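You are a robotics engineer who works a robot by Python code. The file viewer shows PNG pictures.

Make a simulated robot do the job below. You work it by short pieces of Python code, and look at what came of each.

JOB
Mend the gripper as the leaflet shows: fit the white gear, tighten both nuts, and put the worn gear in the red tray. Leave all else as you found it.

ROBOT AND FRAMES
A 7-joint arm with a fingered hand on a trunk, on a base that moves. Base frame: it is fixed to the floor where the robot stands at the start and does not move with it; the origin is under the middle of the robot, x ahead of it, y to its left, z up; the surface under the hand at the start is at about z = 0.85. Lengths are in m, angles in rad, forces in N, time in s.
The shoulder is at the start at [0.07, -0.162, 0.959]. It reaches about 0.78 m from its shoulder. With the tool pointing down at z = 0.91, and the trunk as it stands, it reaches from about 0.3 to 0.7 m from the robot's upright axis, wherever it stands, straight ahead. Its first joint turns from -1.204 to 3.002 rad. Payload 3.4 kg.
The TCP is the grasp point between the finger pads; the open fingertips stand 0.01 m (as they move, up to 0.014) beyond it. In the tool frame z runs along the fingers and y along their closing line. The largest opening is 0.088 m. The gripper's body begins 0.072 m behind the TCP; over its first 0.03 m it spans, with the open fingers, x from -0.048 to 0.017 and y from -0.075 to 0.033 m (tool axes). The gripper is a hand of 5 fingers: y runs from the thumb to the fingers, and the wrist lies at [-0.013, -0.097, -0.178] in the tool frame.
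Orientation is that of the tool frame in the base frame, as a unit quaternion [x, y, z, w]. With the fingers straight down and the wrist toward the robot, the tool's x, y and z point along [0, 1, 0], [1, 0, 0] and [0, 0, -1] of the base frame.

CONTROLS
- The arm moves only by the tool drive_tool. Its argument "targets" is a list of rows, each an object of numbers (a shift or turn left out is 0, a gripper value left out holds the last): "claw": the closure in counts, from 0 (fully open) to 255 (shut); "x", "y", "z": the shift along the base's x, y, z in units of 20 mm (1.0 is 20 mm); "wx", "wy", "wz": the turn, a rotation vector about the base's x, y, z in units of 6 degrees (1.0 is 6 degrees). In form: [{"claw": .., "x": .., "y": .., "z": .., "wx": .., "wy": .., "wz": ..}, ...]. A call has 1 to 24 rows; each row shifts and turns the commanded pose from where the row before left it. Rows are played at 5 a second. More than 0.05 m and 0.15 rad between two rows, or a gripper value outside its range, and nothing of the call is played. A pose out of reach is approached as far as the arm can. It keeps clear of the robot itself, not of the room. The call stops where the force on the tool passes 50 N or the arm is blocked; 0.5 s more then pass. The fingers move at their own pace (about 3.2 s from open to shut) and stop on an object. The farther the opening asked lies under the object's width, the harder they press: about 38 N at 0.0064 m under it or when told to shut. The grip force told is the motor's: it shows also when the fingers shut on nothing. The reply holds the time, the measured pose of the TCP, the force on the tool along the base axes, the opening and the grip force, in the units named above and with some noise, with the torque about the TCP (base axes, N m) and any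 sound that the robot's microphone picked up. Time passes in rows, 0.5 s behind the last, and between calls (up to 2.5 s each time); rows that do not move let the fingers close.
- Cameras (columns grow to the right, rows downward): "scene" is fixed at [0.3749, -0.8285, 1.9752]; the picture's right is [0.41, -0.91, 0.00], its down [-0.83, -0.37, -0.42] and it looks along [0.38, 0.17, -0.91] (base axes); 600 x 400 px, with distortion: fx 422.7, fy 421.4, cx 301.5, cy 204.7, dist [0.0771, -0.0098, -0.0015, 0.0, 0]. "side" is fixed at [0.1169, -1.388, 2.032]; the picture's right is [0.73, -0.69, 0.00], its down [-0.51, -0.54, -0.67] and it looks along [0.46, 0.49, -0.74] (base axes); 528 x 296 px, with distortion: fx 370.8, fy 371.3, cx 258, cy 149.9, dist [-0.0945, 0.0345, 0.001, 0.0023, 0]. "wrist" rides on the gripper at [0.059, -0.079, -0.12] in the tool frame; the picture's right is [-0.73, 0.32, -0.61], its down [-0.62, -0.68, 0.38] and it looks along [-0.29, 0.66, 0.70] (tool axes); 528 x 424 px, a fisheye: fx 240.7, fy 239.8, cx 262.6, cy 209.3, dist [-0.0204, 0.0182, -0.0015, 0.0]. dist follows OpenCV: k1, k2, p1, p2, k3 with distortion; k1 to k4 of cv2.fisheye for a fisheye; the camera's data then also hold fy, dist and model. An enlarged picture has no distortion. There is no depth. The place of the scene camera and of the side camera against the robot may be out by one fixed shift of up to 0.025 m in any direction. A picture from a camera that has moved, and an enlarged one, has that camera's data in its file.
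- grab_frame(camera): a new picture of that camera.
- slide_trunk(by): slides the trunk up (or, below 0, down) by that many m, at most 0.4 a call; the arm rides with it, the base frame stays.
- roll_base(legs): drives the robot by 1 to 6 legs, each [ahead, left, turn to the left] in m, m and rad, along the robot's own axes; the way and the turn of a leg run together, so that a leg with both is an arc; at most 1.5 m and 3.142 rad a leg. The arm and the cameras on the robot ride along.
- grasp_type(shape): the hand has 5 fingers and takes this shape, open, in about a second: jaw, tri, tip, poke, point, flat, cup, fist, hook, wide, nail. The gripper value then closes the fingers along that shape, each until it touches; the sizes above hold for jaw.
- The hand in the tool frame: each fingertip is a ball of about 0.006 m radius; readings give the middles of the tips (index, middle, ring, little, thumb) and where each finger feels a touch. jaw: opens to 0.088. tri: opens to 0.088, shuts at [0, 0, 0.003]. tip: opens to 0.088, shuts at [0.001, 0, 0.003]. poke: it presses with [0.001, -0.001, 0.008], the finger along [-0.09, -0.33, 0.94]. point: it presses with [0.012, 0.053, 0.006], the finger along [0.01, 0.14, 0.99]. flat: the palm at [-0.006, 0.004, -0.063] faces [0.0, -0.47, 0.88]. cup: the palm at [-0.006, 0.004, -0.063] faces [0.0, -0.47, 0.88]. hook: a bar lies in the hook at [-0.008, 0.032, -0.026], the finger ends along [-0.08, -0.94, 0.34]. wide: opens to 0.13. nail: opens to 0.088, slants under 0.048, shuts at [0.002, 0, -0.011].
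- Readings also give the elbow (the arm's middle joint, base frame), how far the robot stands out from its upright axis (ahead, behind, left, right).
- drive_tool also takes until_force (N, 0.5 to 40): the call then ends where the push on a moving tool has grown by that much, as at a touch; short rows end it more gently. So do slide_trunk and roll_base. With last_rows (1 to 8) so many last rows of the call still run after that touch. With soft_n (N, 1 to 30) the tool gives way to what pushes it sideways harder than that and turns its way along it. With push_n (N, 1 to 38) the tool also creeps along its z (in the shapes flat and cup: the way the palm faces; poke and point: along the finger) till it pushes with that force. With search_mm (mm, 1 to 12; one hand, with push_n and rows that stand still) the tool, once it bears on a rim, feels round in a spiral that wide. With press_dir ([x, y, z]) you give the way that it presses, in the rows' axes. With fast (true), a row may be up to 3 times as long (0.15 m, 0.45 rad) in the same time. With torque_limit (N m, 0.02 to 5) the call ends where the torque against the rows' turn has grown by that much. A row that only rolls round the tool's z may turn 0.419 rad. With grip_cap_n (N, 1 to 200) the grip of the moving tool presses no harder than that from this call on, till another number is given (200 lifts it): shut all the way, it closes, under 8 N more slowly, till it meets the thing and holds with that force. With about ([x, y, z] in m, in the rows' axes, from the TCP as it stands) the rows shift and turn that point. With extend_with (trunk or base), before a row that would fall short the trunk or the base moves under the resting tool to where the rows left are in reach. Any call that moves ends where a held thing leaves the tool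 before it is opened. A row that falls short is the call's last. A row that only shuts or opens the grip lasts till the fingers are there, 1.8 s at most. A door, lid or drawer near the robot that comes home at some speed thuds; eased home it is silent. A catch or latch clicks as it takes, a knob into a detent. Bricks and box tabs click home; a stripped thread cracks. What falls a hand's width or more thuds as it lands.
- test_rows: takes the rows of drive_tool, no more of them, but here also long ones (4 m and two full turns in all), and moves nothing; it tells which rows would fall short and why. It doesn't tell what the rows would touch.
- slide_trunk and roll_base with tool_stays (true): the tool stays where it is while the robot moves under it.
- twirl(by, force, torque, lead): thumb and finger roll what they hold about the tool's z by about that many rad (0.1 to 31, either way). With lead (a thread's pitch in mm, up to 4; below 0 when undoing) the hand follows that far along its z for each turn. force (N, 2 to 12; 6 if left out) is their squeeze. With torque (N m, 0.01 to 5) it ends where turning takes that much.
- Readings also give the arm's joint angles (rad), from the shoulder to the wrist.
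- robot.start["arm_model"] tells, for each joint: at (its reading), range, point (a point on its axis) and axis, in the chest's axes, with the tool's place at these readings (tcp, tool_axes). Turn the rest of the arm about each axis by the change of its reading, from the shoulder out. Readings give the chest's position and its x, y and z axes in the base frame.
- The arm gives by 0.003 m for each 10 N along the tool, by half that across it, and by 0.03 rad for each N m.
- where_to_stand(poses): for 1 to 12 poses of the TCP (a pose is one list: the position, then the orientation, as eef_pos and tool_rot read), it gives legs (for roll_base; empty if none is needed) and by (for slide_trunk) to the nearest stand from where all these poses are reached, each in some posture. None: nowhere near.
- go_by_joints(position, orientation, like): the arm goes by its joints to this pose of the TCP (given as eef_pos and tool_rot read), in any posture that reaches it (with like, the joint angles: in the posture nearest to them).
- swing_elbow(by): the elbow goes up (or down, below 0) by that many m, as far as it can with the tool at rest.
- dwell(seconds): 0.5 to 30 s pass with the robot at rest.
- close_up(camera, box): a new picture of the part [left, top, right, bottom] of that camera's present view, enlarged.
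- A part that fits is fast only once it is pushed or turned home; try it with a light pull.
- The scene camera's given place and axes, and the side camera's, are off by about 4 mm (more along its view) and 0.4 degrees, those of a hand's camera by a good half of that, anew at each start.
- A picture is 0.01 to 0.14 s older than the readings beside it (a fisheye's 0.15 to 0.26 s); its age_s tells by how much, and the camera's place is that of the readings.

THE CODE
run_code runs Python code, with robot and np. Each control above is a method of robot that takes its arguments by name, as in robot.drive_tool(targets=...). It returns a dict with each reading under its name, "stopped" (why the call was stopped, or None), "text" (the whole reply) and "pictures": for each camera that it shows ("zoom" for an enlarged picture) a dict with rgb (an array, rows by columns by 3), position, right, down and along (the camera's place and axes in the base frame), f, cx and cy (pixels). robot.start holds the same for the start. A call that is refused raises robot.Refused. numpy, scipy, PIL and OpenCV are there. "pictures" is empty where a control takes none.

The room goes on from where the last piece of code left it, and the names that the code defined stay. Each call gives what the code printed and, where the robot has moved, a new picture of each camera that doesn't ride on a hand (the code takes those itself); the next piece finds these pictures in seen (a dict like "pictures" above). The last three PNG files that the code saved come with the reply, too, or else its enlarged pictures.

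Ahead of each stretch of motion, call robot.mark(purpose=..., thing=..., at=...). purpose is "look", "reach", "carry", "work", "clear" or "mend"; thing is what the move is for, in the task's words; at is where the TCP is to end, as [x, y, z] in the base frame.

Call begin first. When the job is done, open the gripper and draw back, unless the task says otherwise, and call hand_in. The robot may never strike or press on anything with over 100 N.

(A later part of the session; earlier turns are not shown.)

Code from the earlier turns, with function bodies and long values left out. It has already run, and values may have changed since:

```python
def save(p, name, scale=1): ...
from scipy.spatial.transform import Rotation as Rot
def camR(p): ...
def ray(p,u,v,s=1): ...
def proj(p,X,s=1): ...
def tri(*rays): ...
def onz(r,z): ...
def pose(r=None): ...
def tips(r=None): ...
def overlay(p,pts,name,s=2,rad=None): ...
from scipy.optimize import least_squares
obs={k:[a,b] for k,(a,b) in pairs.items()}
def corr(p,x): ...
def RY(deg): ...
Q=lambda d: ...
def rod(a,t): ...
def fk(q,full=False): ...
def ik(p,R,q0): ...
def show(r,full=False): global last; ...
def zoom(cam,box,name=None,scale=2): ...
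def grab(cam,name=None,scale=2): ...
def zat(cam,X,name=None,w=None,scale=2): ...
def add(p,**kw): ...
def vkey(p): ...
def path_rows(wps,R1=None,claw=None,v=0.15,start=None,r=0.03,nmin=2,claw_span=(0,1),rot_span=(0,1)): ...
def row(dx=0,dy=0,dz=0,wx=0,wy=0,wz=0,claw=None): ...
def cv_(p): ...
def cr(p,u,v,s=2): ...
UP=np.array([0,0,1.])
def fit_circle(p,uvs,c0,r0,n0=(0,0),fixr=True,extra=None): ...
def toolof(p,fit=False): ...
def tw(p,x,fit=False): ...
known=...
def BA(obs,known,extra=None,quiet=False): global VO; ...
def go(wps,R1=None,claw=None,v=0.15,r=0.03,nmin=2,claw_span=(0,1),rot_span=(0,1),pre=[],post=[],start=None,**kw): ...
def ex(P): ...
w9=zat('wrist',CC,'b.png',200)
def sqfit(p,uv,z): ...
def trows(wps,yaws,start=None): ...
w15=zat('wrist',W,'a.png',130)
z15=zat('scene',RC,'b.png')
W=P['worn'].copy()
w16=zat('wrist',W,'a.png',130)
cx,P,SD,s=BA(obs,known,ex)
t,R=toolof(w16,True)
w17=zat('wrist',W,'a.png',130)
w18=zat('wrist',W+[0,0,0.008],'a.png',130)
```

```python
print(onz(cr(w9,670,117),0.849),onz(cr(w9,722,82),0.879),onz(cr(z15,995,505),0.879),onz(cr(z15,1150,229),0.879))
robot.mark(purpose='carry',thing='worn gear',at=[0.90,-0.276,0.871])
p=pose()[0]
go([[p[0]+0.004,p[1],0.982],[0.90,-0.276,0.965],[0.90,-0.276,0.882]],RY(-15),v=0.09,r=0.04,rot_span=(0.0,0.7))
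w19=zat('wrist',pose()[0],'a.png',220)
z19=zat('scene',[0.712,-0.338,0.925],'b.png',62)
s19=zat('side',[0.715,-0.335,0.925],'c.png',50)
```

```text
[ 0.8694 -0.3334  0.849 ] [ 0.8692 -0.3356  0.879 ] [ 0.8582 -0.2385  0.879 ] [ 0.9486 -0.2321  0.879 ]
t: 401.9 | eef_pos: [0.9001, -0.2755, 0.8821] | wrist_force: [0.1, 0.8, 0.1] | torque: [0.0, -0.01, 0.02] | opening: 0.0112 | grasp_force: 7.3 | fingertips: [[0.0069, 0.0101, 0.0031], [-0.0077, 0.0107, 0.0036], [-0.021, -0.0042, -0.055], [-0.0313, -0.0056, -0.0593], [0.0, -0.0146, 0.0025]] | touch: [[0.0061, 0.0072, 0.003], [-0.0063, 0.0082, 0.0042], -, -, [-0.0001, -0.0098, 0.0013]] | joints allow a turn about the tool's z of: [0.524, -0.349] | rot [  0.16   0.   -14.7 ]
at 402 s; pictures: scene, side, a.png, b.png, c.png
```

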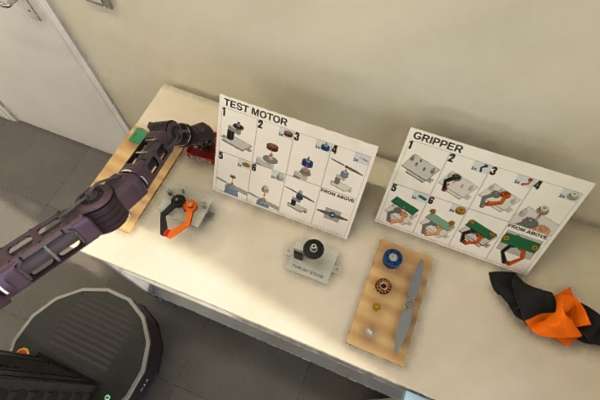

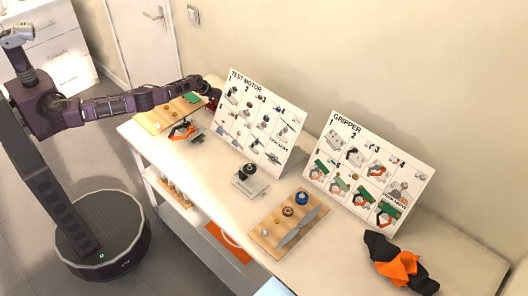

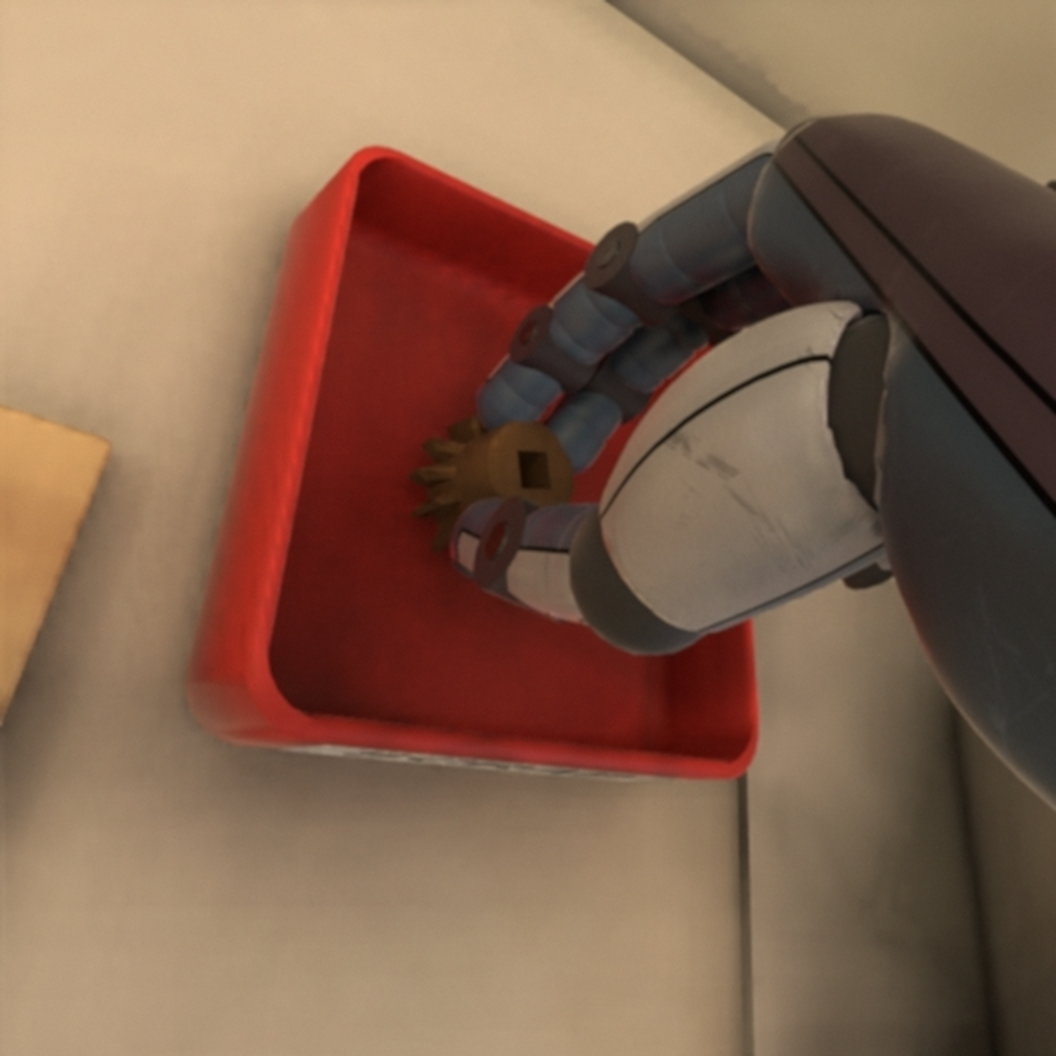

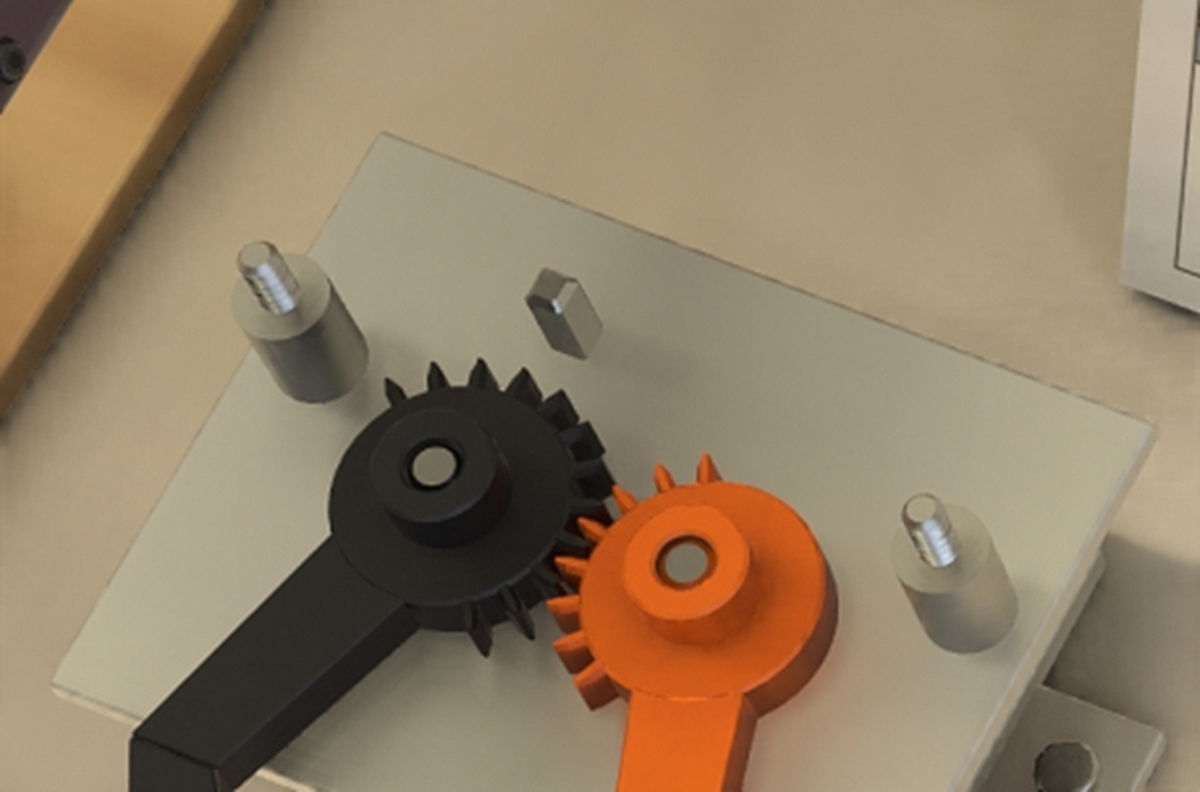

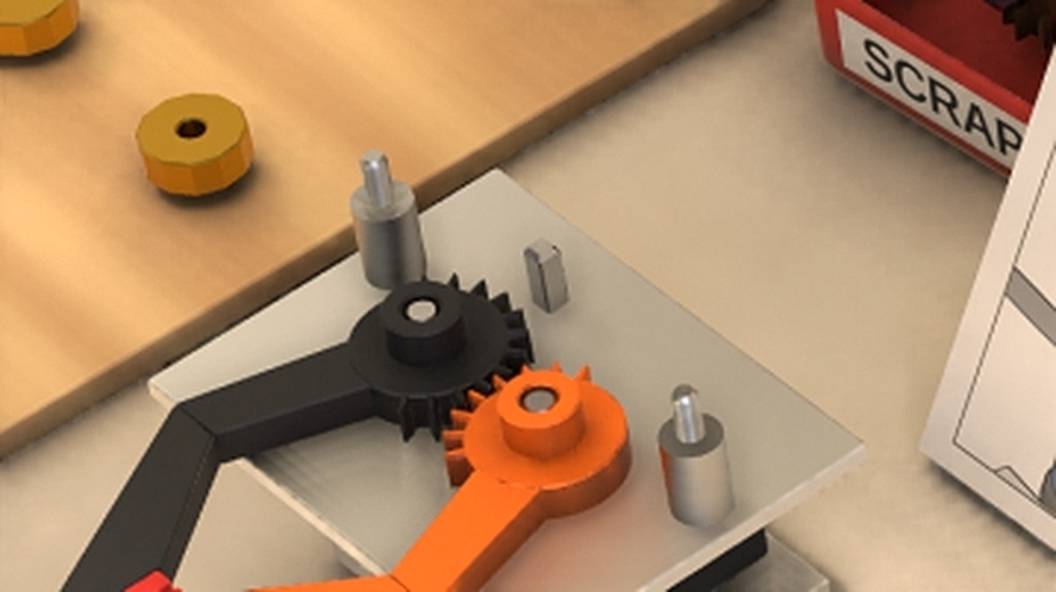

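```python
show(robot.drive_tool(targets=[row(dz=-0.003)]*2+[row(dz=-0.0015)]*8,until_force=2.0))
if pose()[0][2]<0.875:
    robot.mark(purpose='clear',thing='worn gear',at=[0.90,-0.276,0.92])
    show(robot.drive_tool(targets=[row(claw=155)]))
    G=P['gear'].copy()
    robot.mark(purpose='reach',thing='white gear',at=[G[0],G[1],0.878])
    p=pose()[0]
    go([[p[0],p[1],0.965],[0.75,-0.21,0.975],[G[0],G[1],0.95],[G[0],G[1],0.908]],RY(-33),v=0.12,r=0.035,rot_span=(0.15,0.92),post=[row()])
    w20=zat('wrist',G,'a.png',90)
    z20=zat('scene',[0.9,-0.28,0.87],'b.png',70)
```

```text
t: 403.5 | eef_pos: [0.8994, -0.2754, 0.8728] | wrist_force: [-0.5, -0.8, 1.3] | torque: [0.0, 0.03, 0.0] | opening: 0.0115 | grasp_force: 7.1 | fingertips: [[0.0069, 0.0101, 0.0031], [-0.0077, 0.0107, 0.0036], [-0.021, -0.0042, -0.055], [-0.0313, -0.0056, -0.0593], [0.0, -0.0146, 0.0025]] | touch: [[0.0056, 0.0066, 0.0031], [-0.0058, 0.0084, 0.0046], -, -, [0.0004, -0.01, 0.0023]] | joints allow a turn about the tool's z of: [0.524, -0.349] | stopped in row 5: the force on the tool changed by as much as was asked; the commanded pose now lies on the row's line, as far along as the tool got | rot [  0.16   0.   -14.79]
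t: 405.0 | eef_pos: [0.8994, -0.2753, 0.8726] | wrist_force: [-0.5, 0.4, -0.9] | mean force: [0.17, -0.01, 0.23] | torque: [0.0, 0.03, 0.03] | opening: 0.0344 | grasp_force: 0.0 | fingertips: [[0.0061, 0.024, 0.0029], [-0.0077, 0.0227, 0.0029], [-0.0217, -0.0055, -0.0479], [-0.0301, -0.0076, -0.0535], [0.0008, -0.0246, 0.0032]] | joints allow a turn about the tool's z of: [0.524, -0.349] | rot [  0.16   0.   -14.79]
t: 409.0 | eef_pos: [0.6123, -0.1896, 0.9093] | wrist_force: [-0.7, 0.3, -0.3] | torque: [0.0, 0.0, 0.01] | opening: 0.0344 | grasp_force: 0.0 | fingertips: [[0.0061, 0.024, 0.0029], [-0.0077, 0.0227, 0.0029], [-0.0209, -0.0048, -0.0478], [-0.0304, -0.0071, -0.0519], [0.0008, -0.0246, 0.0032]] | joints allow a turn about the tool's z of: [1.047, -1.222] | rot [ -0.33  -0.49 -33.13]
at 409 s; pictures: scene, side, a.png, b.png
```

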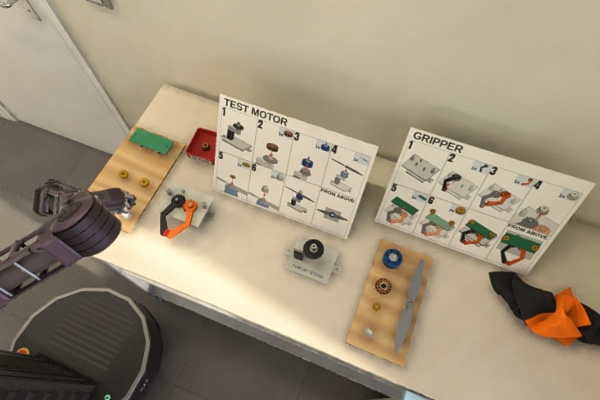

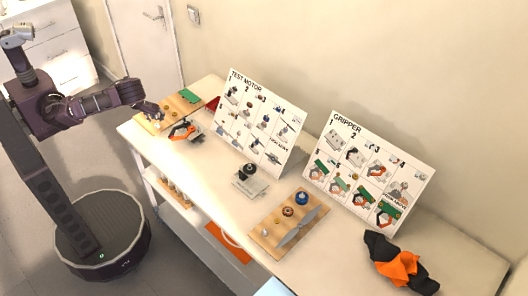

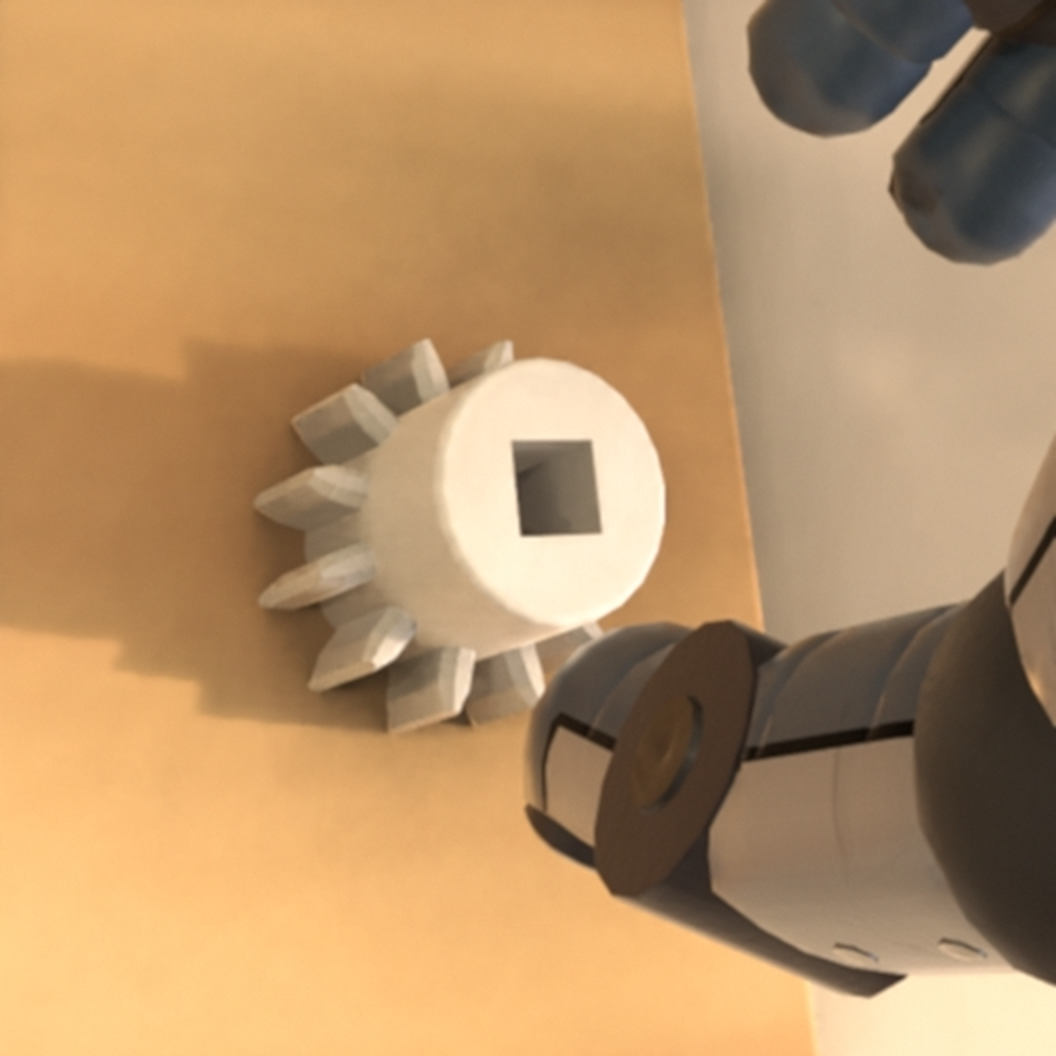

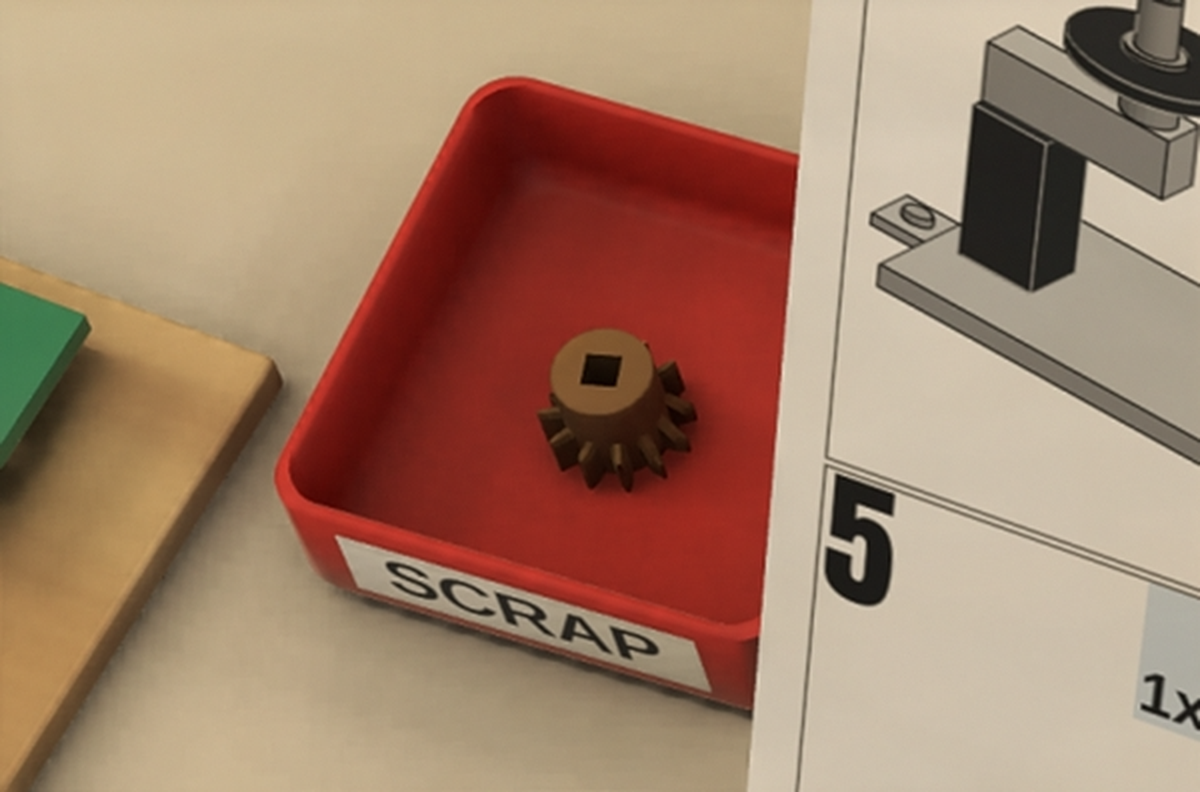

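```python
add(w20,gear=(557,487,2))
cx,P,SD,s=BA(obs,known,ex)
G=P['gear'].copy(); print(G,SD['gear'],sqfit(w20,[(511,440),(592,439),(602,533),(521,536)],G[2]))
for u,v in [(253,504),(258,602),(308,688),(390,733),(292,424)]:
    d=onz(cr(w20,u,v),G[2]-0.02)-G; print(np.linalg.norm(d[:2]),np.degrees(np.arctan2(d[1],d[0]))%30)
for u,v in [(319,352),(363,396),(393,453),(405,515),(403,580)]:
    d=onz(cr(w18,u,v),0.9192)-onz(cr(w18,243,505),P['pinB'][2]); print('black',np.linalg.norm(d[:2]),np.degrees(np.arctan2(d[1],d[0])))
t,R=toolof(w20,True); print(t,pose()[0]); t=0.65*t+0.35*pose()[0]
go([G+RY(-33).apply([0,0.0008,0])+[0,0,0.0002]],RY(-33),claw=170,v=0.04,start=(t,R),post=[row()])
w21=zat('wrist',G,'a.png',90)
s21=zat('side',G,'b.png',50)
```

```text
outlier known wrist (610, 300) [-2.522   0.7358]
outlier known wrist (739, 204) [0.2809 4.3146]
[ 0.6138 -0.1889  0.8785] [0.0004 0.0004 0.0006] (array([ 0.6138, -0.1889,  0.8785]), np.float64(1.4828135583528805), array([0.0067, 0.0067, 0.0067, 0.0067]))
0.013855914864192099 16.70485495687811
0.013915253899811443 16.066093036315465
0.013967561838811642 15.757222405734524
0.01387275836631618 15.847483993028334
0.01364501237503331 17.835342510544592
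black 0.022019796752445055 56.14126073329331
black 0.02197008723144404 38.346099116928215
black 0.021835188745863737 19.965758159900616
black 0.02165474193405255 2.0707697718473863
black 0.021936493717911593 -15.931908611982104
[ 0.6131 -0.1891  0.909 ] [ 0.6123 -0.1896  0.9093]
t: 410.1 | eef_pos: [0.6152, -0.1898, 0.8796] | wrist_force: [-0.7, 0.8, -0.1] | torque: [-0.01, 0.02, 0.02] | opening: 0.0296 | grasp_force: 0.1 | fingertips: [[0.007, 0.021, 0.0041], [-0.0076, 0.0205, 0.0047], [-0.021, -0.0058, -0.0466], [-0.0304, -0.0071, -0.0519], [0.0001, -0.0208, 0.0021]] | joints allow a turn about the tool's z of: [1.047, -1.222] | rot [  0.     0.33 -33.13]
at 410 s; pictures: scene, side, a.png, b.png
```

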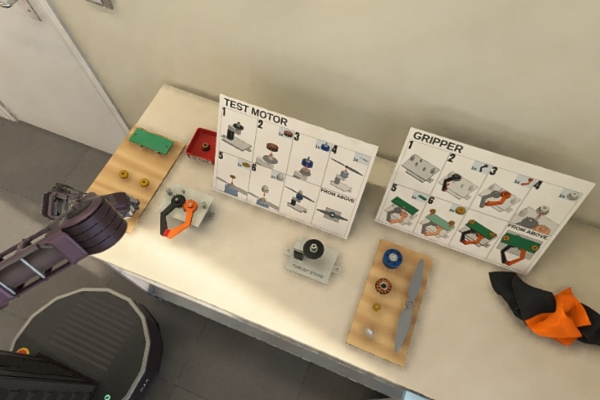

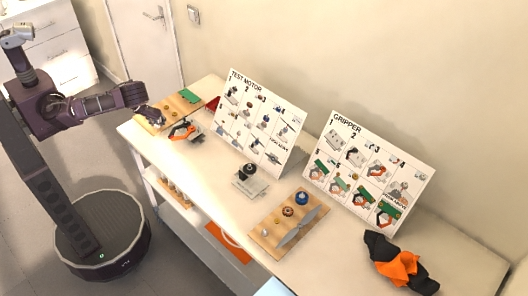

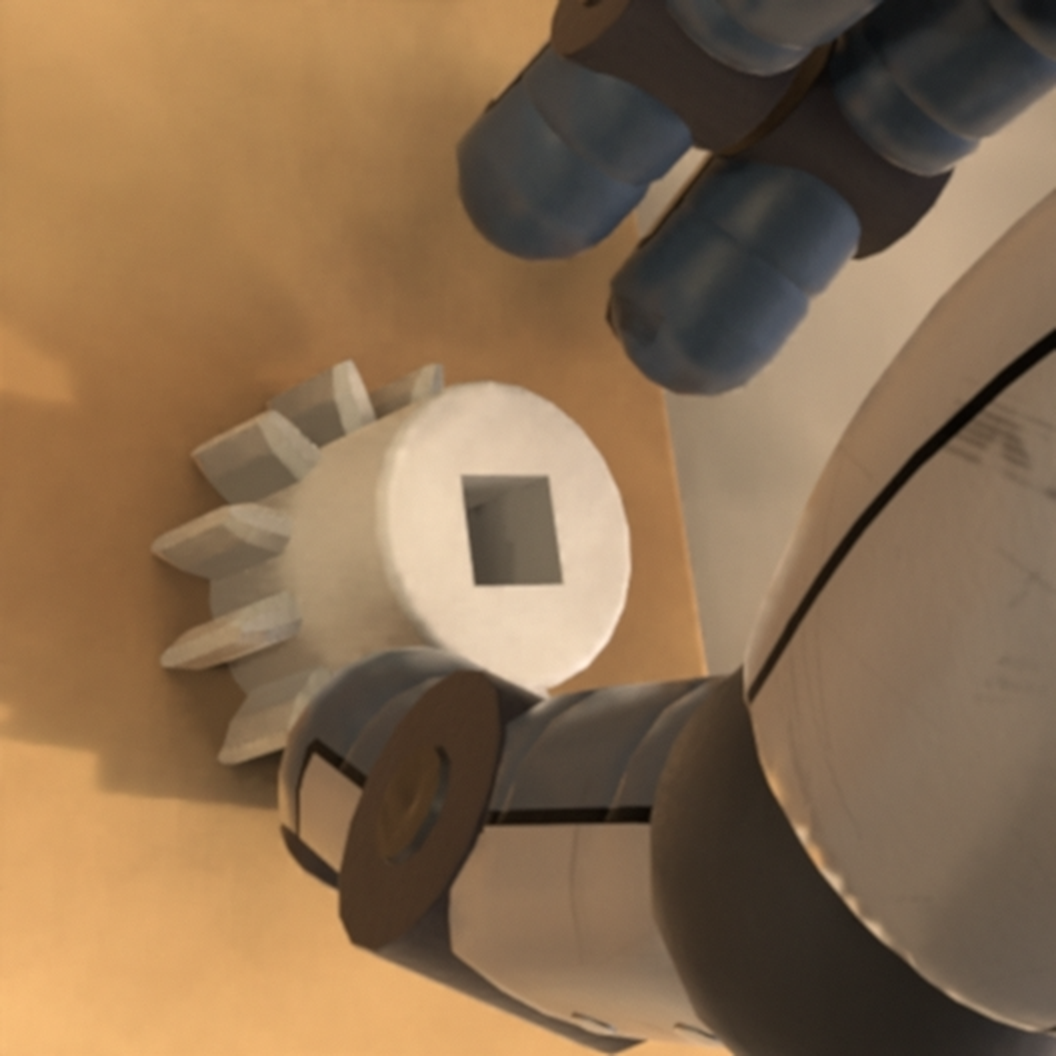

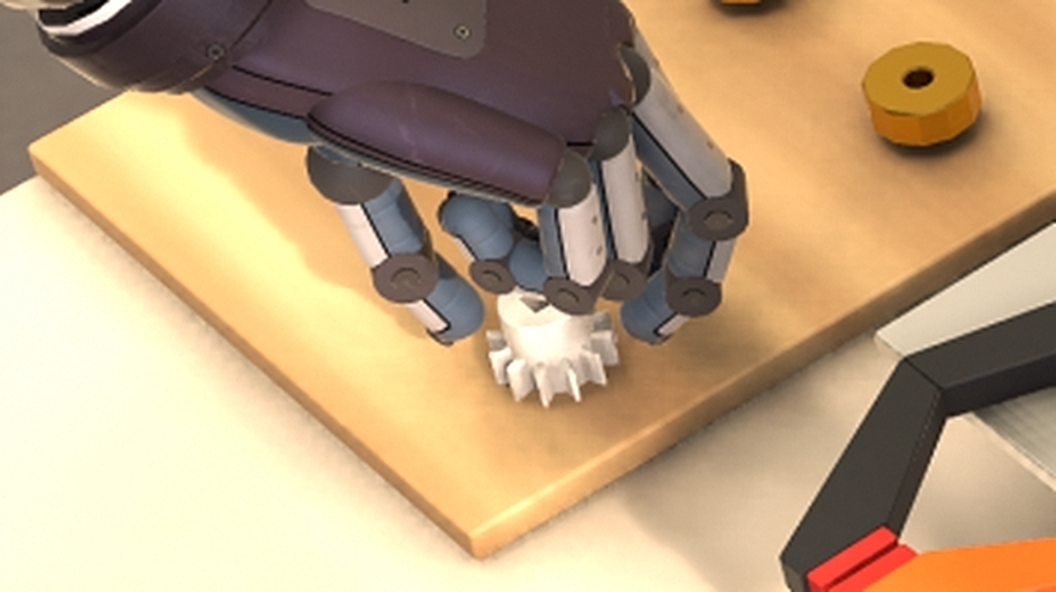

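```python
add(w21,gear=(512,530,2)); add(s21,gear=(535,300,3),bFR=(478,543,2),bFL=(28,146,2))
cx,P,SD,s=BA(obs,known,ex)
t,R=toolof(w21,True); print(t,toolof(w21)[0],pose()[0],P['gear'],R.inv().apply(P['gear']-t))
def intool(p):
    q=corr(p,cx); t,R=toolof(p); Ri=R.inv()
    q['position']=Ri.apply(q['position']-t)
    for k in('right','down','along'): q[k]=Ri.apply(q[k])
    return q
for p,u,v in [(w16,561,490),(w17,569,495),(w18,735,420),(w21,512,530)]: print(onz(ray(intool(p),u,v,2),0))
print(sqfit(w21,[(461,475),(549,476),(563,584),(475,585)],P['gear'][2]))
```

```text
outlier bFR side (478, 543) [-2.3454 -1.6334]
outlier known wrist (610, 300) [-2.5029  0.8064]
outlier known wrist (739, 204) [0.2998 4.3836]
[ 0.6155 -0.1901  0.8803] [ 0.6147 -0.1889  0.8792] [ 0.6152 -0.1898  0.8796] [ 0.6137 -0.1887  0.8782] [ 0.0002 -0.0023  0.0021]
[-0.0004  0.0011  0.    ]
[-0.0013  0.0012  0.    ]
[-0.0011  0.0009  0.    ]
[ 0.0012 -0.0036  0.    ]
(array([ 0.6137, -0.1887,  0.8782]), np.float64(1.2110863075800893), array([0.0065, 0.0066, 0.0065, 0.0065]))
at 410 s; pictures: none, as the robot has not moved
```

```python
d=RY(-33).apply([0.0002,-0.0015,0.0026])
show(robot.drive_tool(targets=[row(*(d/2)),row(*(d/2)),row(claw=255)],grip_cap_n=10))
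w22=zat('wrist',G,'a.png',90)
s22=zat('side',G,'b.png',50)
```

```text
t: 412.3 | eef_pos: [0.6144, -0.1889, 0.8773] | wrist_force: [-1.0, -1.6, 1.1] | torque: [-0.02, 0.02, 0.0] | opening: 0.0104 | grasp_force: 6.7 | fingertips: [[0.0079, 0.0093, 0.0042], [-0.0066, 0.0104, 0.0028], [-0.0217, -0.0061, -0.0507], [-0.0303, -0.0065, -0.0561], [-0.0001, -0.015, 0.0027]] | touch: [[0.0051, 0.0077, 0.0072], [-0.005, 0.0092, 0.0093], -, -, [0.0017, -0.0112, 0.0027]] | joints allow a turn about the tool's z of: [1.047, -1.222] | rot [  0.     0.16 -33.13]
at 412 s; pictures: scene, side, a.png, b.png
```

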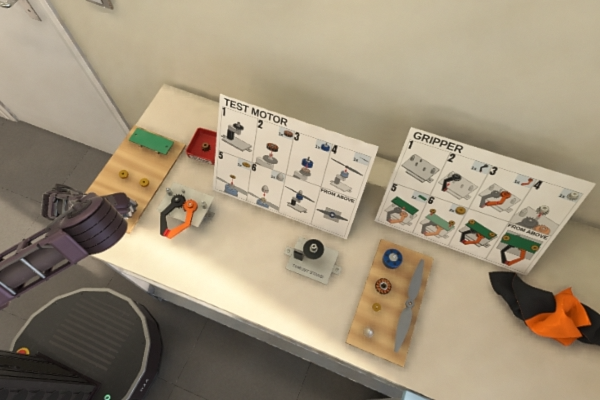

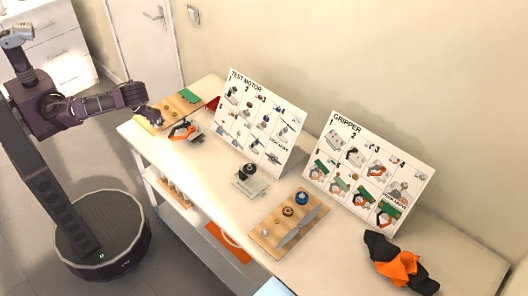

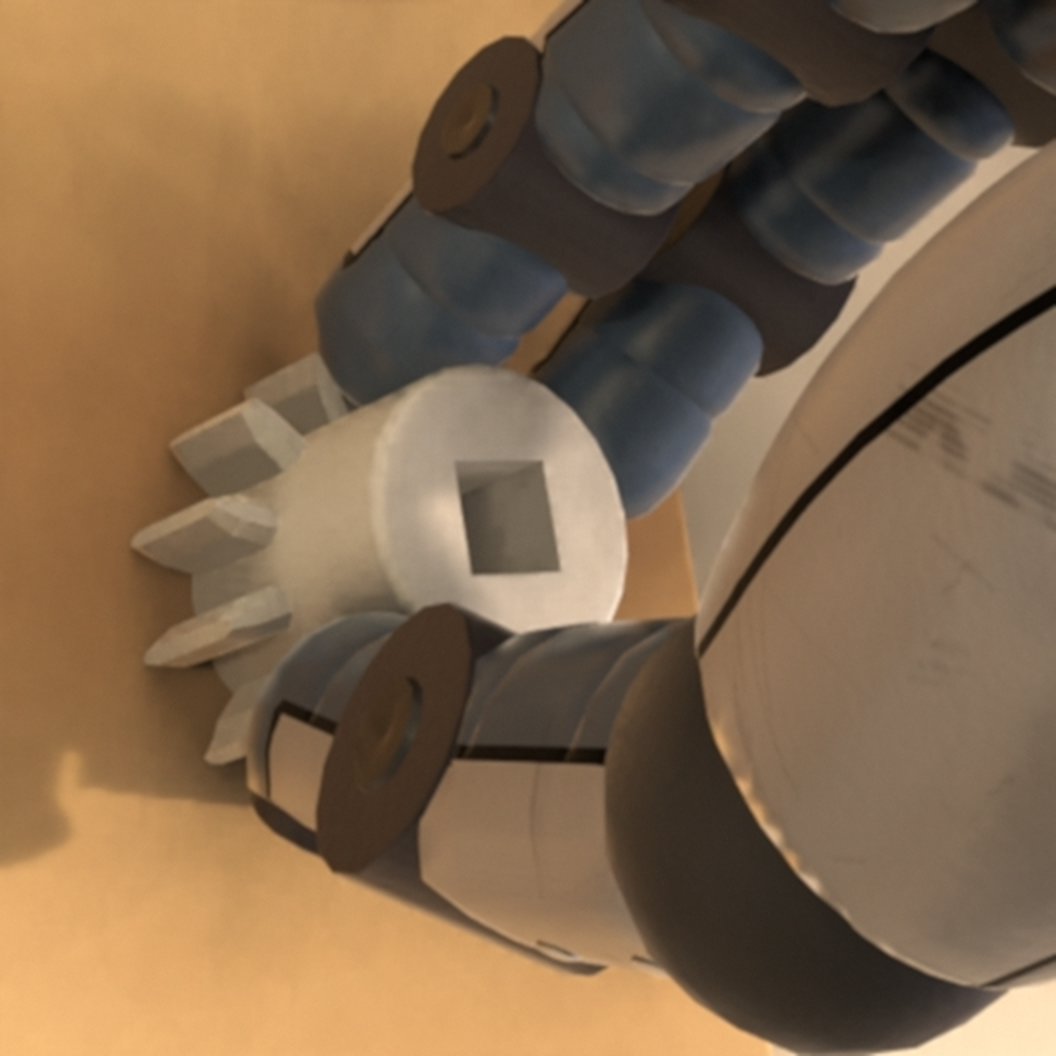

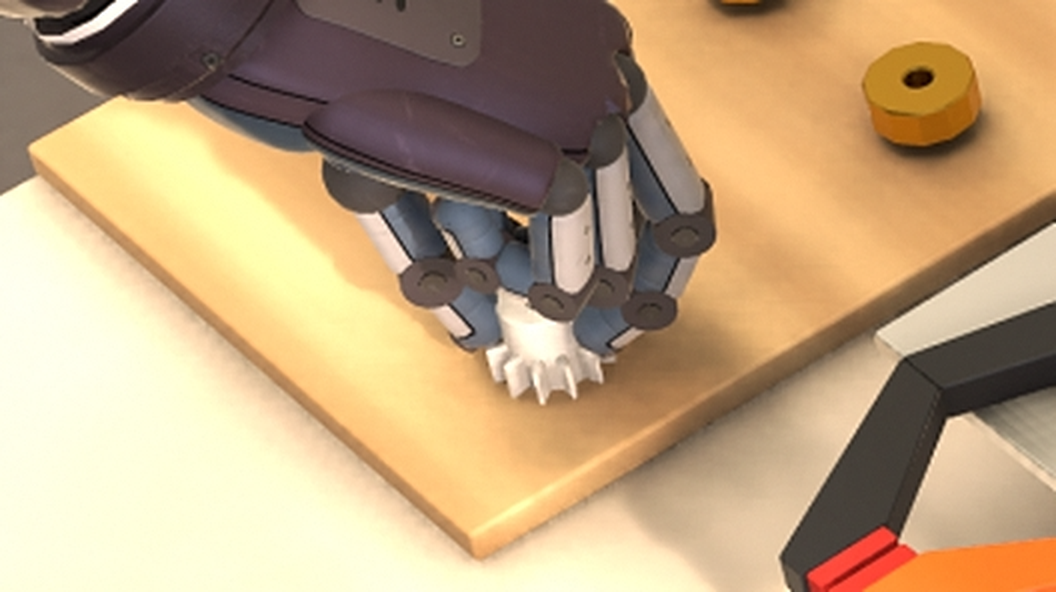

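```python
W=P['worn'].copy()
print('shaft top',tri((W,UP),cr(z19,549,286)),tri((W,UP),cr(s19,541,246)))
robot.mark(purpose='carry',thing='white gear',at=[W[0],W[1],0.929])
p=pose()[0]
T=W+RY(57).apply([0,0.0015,0])
go([[p[0],p[1],0.99],[T[0],T[1],1.0],[T[0],T[1],0.955]],RY(57.5),v=0.07,r=0.035,rot_span=(0.1,0.85),post=[row()])
w23=zat('wrist',W+[0,0,0.008],'a.png',130)
w23b=zat('wrist',W+[0,0,0.012],'c.png',88)
s23=zat('side',W,'b.png',50)
```

```text
shaft top (array([ 0.7253, -0.32  ,  0.9259]), [4.896374372234535e-06, 4.89637437227926e-06]) (array([ 0.7253, -0.32  ,  0.926 ]), [8.08362205563431e-05, 8.083622055631041e-05])
Traceback (most recent call last):
  File "code45", line 7, in <module>
    go([[p[0],p[1],0.99],[T[0],T[1],1.0],[T[0],T[1],0.955]],RY(57.5),v=0.07,r=0.035,rot_span=(0.1,0.85),post=[row()])
    ~~^^^^^^^^^^^^^^^^^^^^^^^^^^^^^^^^^^^^^^^^^^^^^^^^^^^^^^^^^^^^^^^^^^^^^^^^^^^^^^^^^^^^^^^^^^^^^^^^^^^^^^^^^^^^^^^
  File "code26", line 48, in go
    return show(robot.drive_tool(targets=pre+path_rows(wps,R1,claw,v,start,r,nmin,claw_span,rot_span)+post,**kw))
                ~~~~~~~~~~~~~~~~^^^^^^^^^^^^^^^^^^^^^^^^^^^^^^^^^^^^^^^^^^^^^^^^^^^^^^^^^^^^^^^^^^^^^^^^^^^^^^^^
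Refused: the rows must be a list of 1 to 24 entries
at 412 s; pictures: none, as the robot has not moved
```

```python
go([[p[0],p[1],0.99],[T[0],T[1],1.0],[T[0],T[1],0.955]],RY(57.5),v=0.08,r=0.035,rot_span=(0.08,0.9),post=[row()])
w23=zat('wrist',W+[0,0,0.008],'a.png',130)
w23b=zat('wrist',W+[0,0,0.012],'c.png',88)
s23=zat('side',W,'b.png',50)
```

```text
t: 417.2 | eef_pos: [0.7259, -0.3193, 0.9539] | wrist_force: [-0.4, -0.3, 0.3] | torque: [0.0, -0.01, 0.04] | opening: 0.011 | grasp_force: 7.2 | fingertips: [[0.0066, 0.009, 0.0045], [-0.008, 0.0101, 0.002], [-0.0213, -0.0029, -0.0545], [-0.0308, -0.0043, -0.0589], [-0.0001, -0.015, 0.0027]] | touch: [[0.0057, 0.0055, 0.0044], [-0.0068, 0.0077, 0.006], -, -, [-0.0001, -0.0112, 0.0026]] | joints allow a turn about the tool's z of: [2.618, -0.524] | rot [ 0.08 -0.08 57.59]
at 417 s; pictures: scene, side, a.png, c.png, b.png
```

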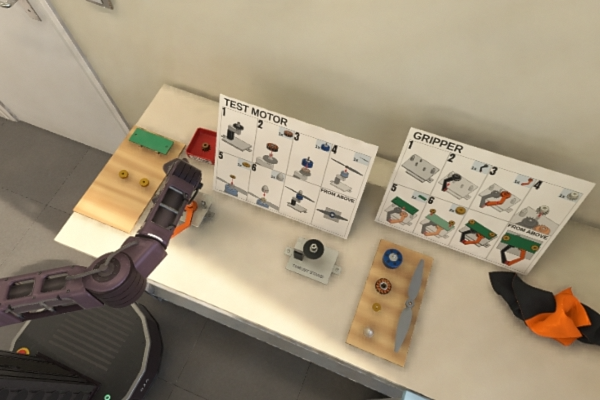

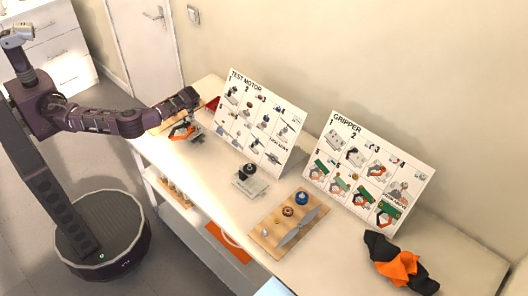

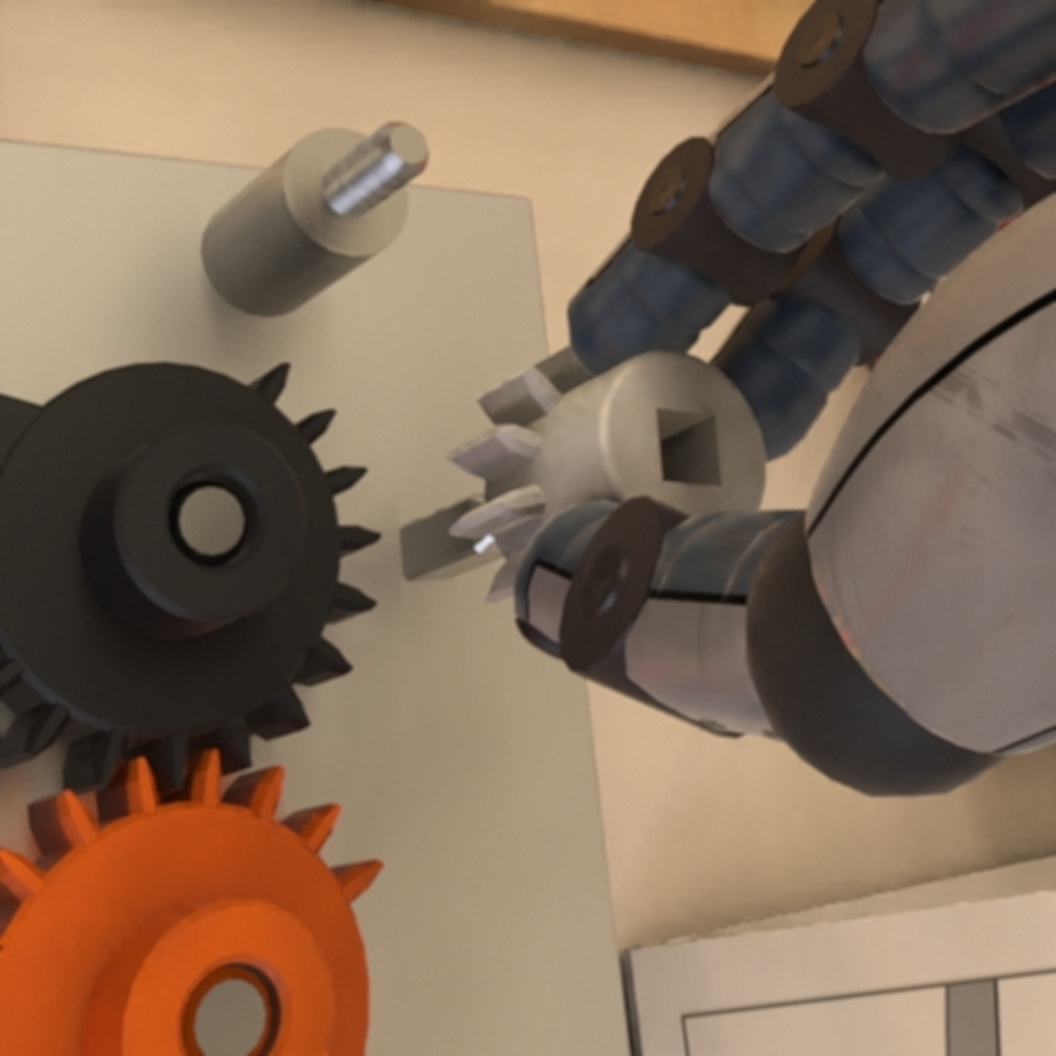

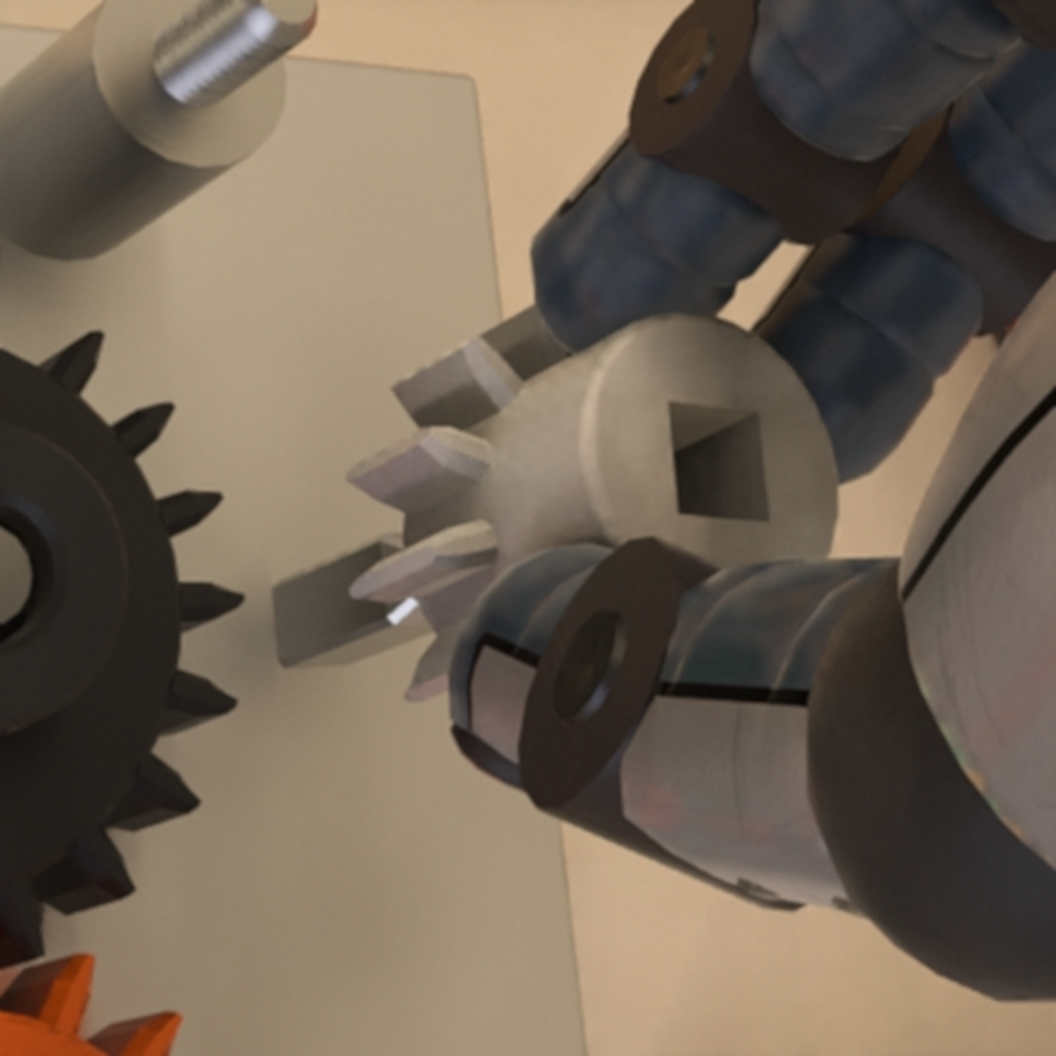

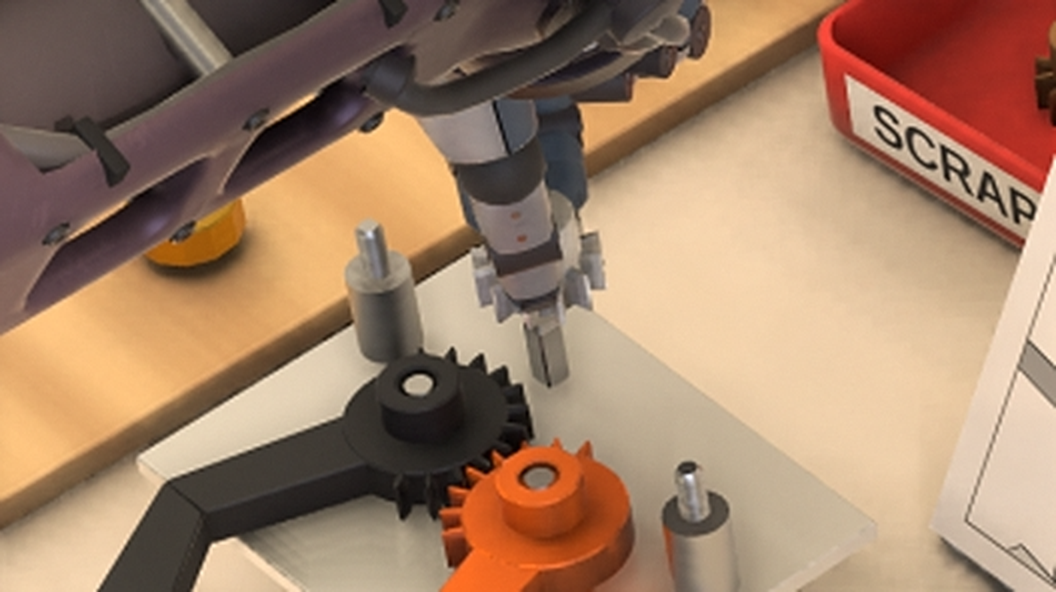

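```python
add(w23,studL=(408,145,2),plBL=(529,198,2),pinB=(211,521,2),pinO=(231,1017,2))
add(w18,studL=(429,146,2),plBL=(555,186,2),pinB=(243,505,2),pinO=(262,977,2))
cx,P,SD,s=BA(obs,known,ex)
G=P['gear']; ga=np.radians(1.3)
def pol(r,a,z): return [r*np.cos(np.radians(a)),r*np.sin(np.radians(a)),z]
uv21=[(461,475),(549,476),(563,584),(475,585),(191,456),(151,548),(160,664),(218,760),(268,411)]
zs=[0]*4+[-0.02]*4+[-0.0105]
M=np.array([Rot.from_euler('z',-ga).apply(onz(cr(w21,u,v),G[2]+z)-G) for (u,v),z in zip(uv21,zs)])
print(np.c_[np.hypot(M[:,0],M[:,1]),np.degrees(np.arctan2(M[:,1],M[:,0])),M[:,2]])
rim21=[(490,381),(630,545),(575,423),(610,470),(622,600)]
print([np.linalg.norm(onz(cr(w21,u,v),G[2])-G) for u,v in rim21])
def fitpose(cam,M,uv,x0,rim=None,rr=0.0092,prior=None):
    def res(x):
        R=Rot.from_rotvec([x[3],x[4],0])*Rot.from_euler('z',x[5])
        o=list((proj(cam,x[:3]+R.apply(M),2)-np.array(uv)).ravel())
        n=R.apply(UP)
        for u,v in (rim or []):
            a,d=ray(cam,u,v,2); o.append((np.linalg.norm(a+d*((x[:3]-a)@n)/(d@n)-x[:3])-rr)/0.00012)
        if prior: o+=list(prior(x,R))
        return np.array(o)
    s=least_squares(res,x0,x_scale=[.001]*3+[.01]*3)
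    return s.x,np.sqrt(np.diag(np.linalg.inv(s.jac.T@s.jac))),np.abs(s.fun).max()
uv22=[(455,461),(543,461),(560,571),(472,575),(169,446),(131,542),(143,661),(205,761),(255,398)]
x,sd,e=fitpose(cv_(w22),M,uv22,np.r_[G,0,0,ga]); print(x[:3],np.degrees(x[3:]),sd[:3],np.degrees(sd[3:]),e)
uv23=[(668,401),(757,413),(769,521),(679,514),(391,389),(346,477),(350,594),(404,698),(477,337)]
t,Rt=toolof(w23b,True); print('tcp',t,pose()[0])
for pr in (None,lambda x,R:(Rt.inv().apply(x[:3]+R.apply([0,0,-0.004])-t)[:2]-[-0.0003,-0.0018])/0.0004):
    x,sd,e=fitpose(cv_(w23b),M,uv23,np.r_[t,0,0,ga+np.pi/2],prior=pr); print(x[:3],np.degrees(x[3:]),sd[:3],np.degrees(sd[3:]),e)
    Rg=Rot.from_rotvec([x[3],x[4],0])*Rot.from_euler('z',x[5]); print('top in tool',Rt.inv().apply(x[:3]-t),'bottom',x[:3]+Rg.apply([0,0,-0.02]),'shaft',P['worn'])
teeth=np.array([pol(0.0139,15+30*i,z) for i in range(12) for z in(-0.02,-0.0105)])
s23b=zat('side',W+[0,0,0.008],None,24)
overlay(cv_(s23b),np.r_[x[:3]+Rg.apply(teeth),[[W[0],W[1],0.926]]],'a.png')
overlay(cv_(w23b),np.r_[x[:3]+Rg.apply(teeth),x[:3]+Rg.apply(M[:4])],'b.png')
```

```text
outlier bFR side (478, 543) [-2.3271 -1.6241]
outlier known wrist (610, 300) [-2.4732  0.9016]
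outlier known wrist (739, 204) [0.3307 4.4758]
[[   0.0046   45.1068    0.    ]
 [   0.0046  -45.0508    0.    ]
 [   0.0046 -135.3212    0.    ]
 [   0.0046  134.9205    0.    ]
 [   0.0135   45.8959   -0.02  ]
 [   0.0135   75.0489   -0.02  ]
 [   0.0136  105.614    -0.02  ]
 [   0.0135  135.026    -0.02  ]
 [   0.0137   44.4044   -0.0105]]
[np.float64(0.009104691050199884), np.float64(0.008899613024418133), np.float64(0.008859814881191952), np.float64(0.00892567986500048), np.float64(0.008734839058922873)]
[ 0.6127 -0.1857  0.8801] [0.5565 0.2599 2.2233] [0.0001 0.0003 0.0003] [0.332  0.2185 0.2769] 3.1053298667326317
tcp [ 0.7261 -0.3192  0.9547] [ 0.7259 -0.3193  0.9539]
[ 0.7256 -0.3206  0.9576] [-1.8037  0.471  86.9596] [0.0003 0.0001 0.0003] [0.2135 0.3254 0.2725] 3.322193248915198
top in tool [-0.0003 -0.0014 -0.0029] bottom [ 0.7254 -0.3212  0.9376] shaft [ 0.7254 -0.3202  0.9296]
[ 0.7255 -0.3206  0.9577] [-1.7953  0.3936 86.9426] [0.0002 0.0001 0.0003] [0.2125 0.2938 0.2707] 3.3646005062012136
top in tool [-0.0003 -0.0015 -0.003 ] bottom [ 0.7254 -0.3212  0.9377] shaft [ 0.7254 -0.3202  0.9296]
at 417 s; pictures: a.png, b.png
```

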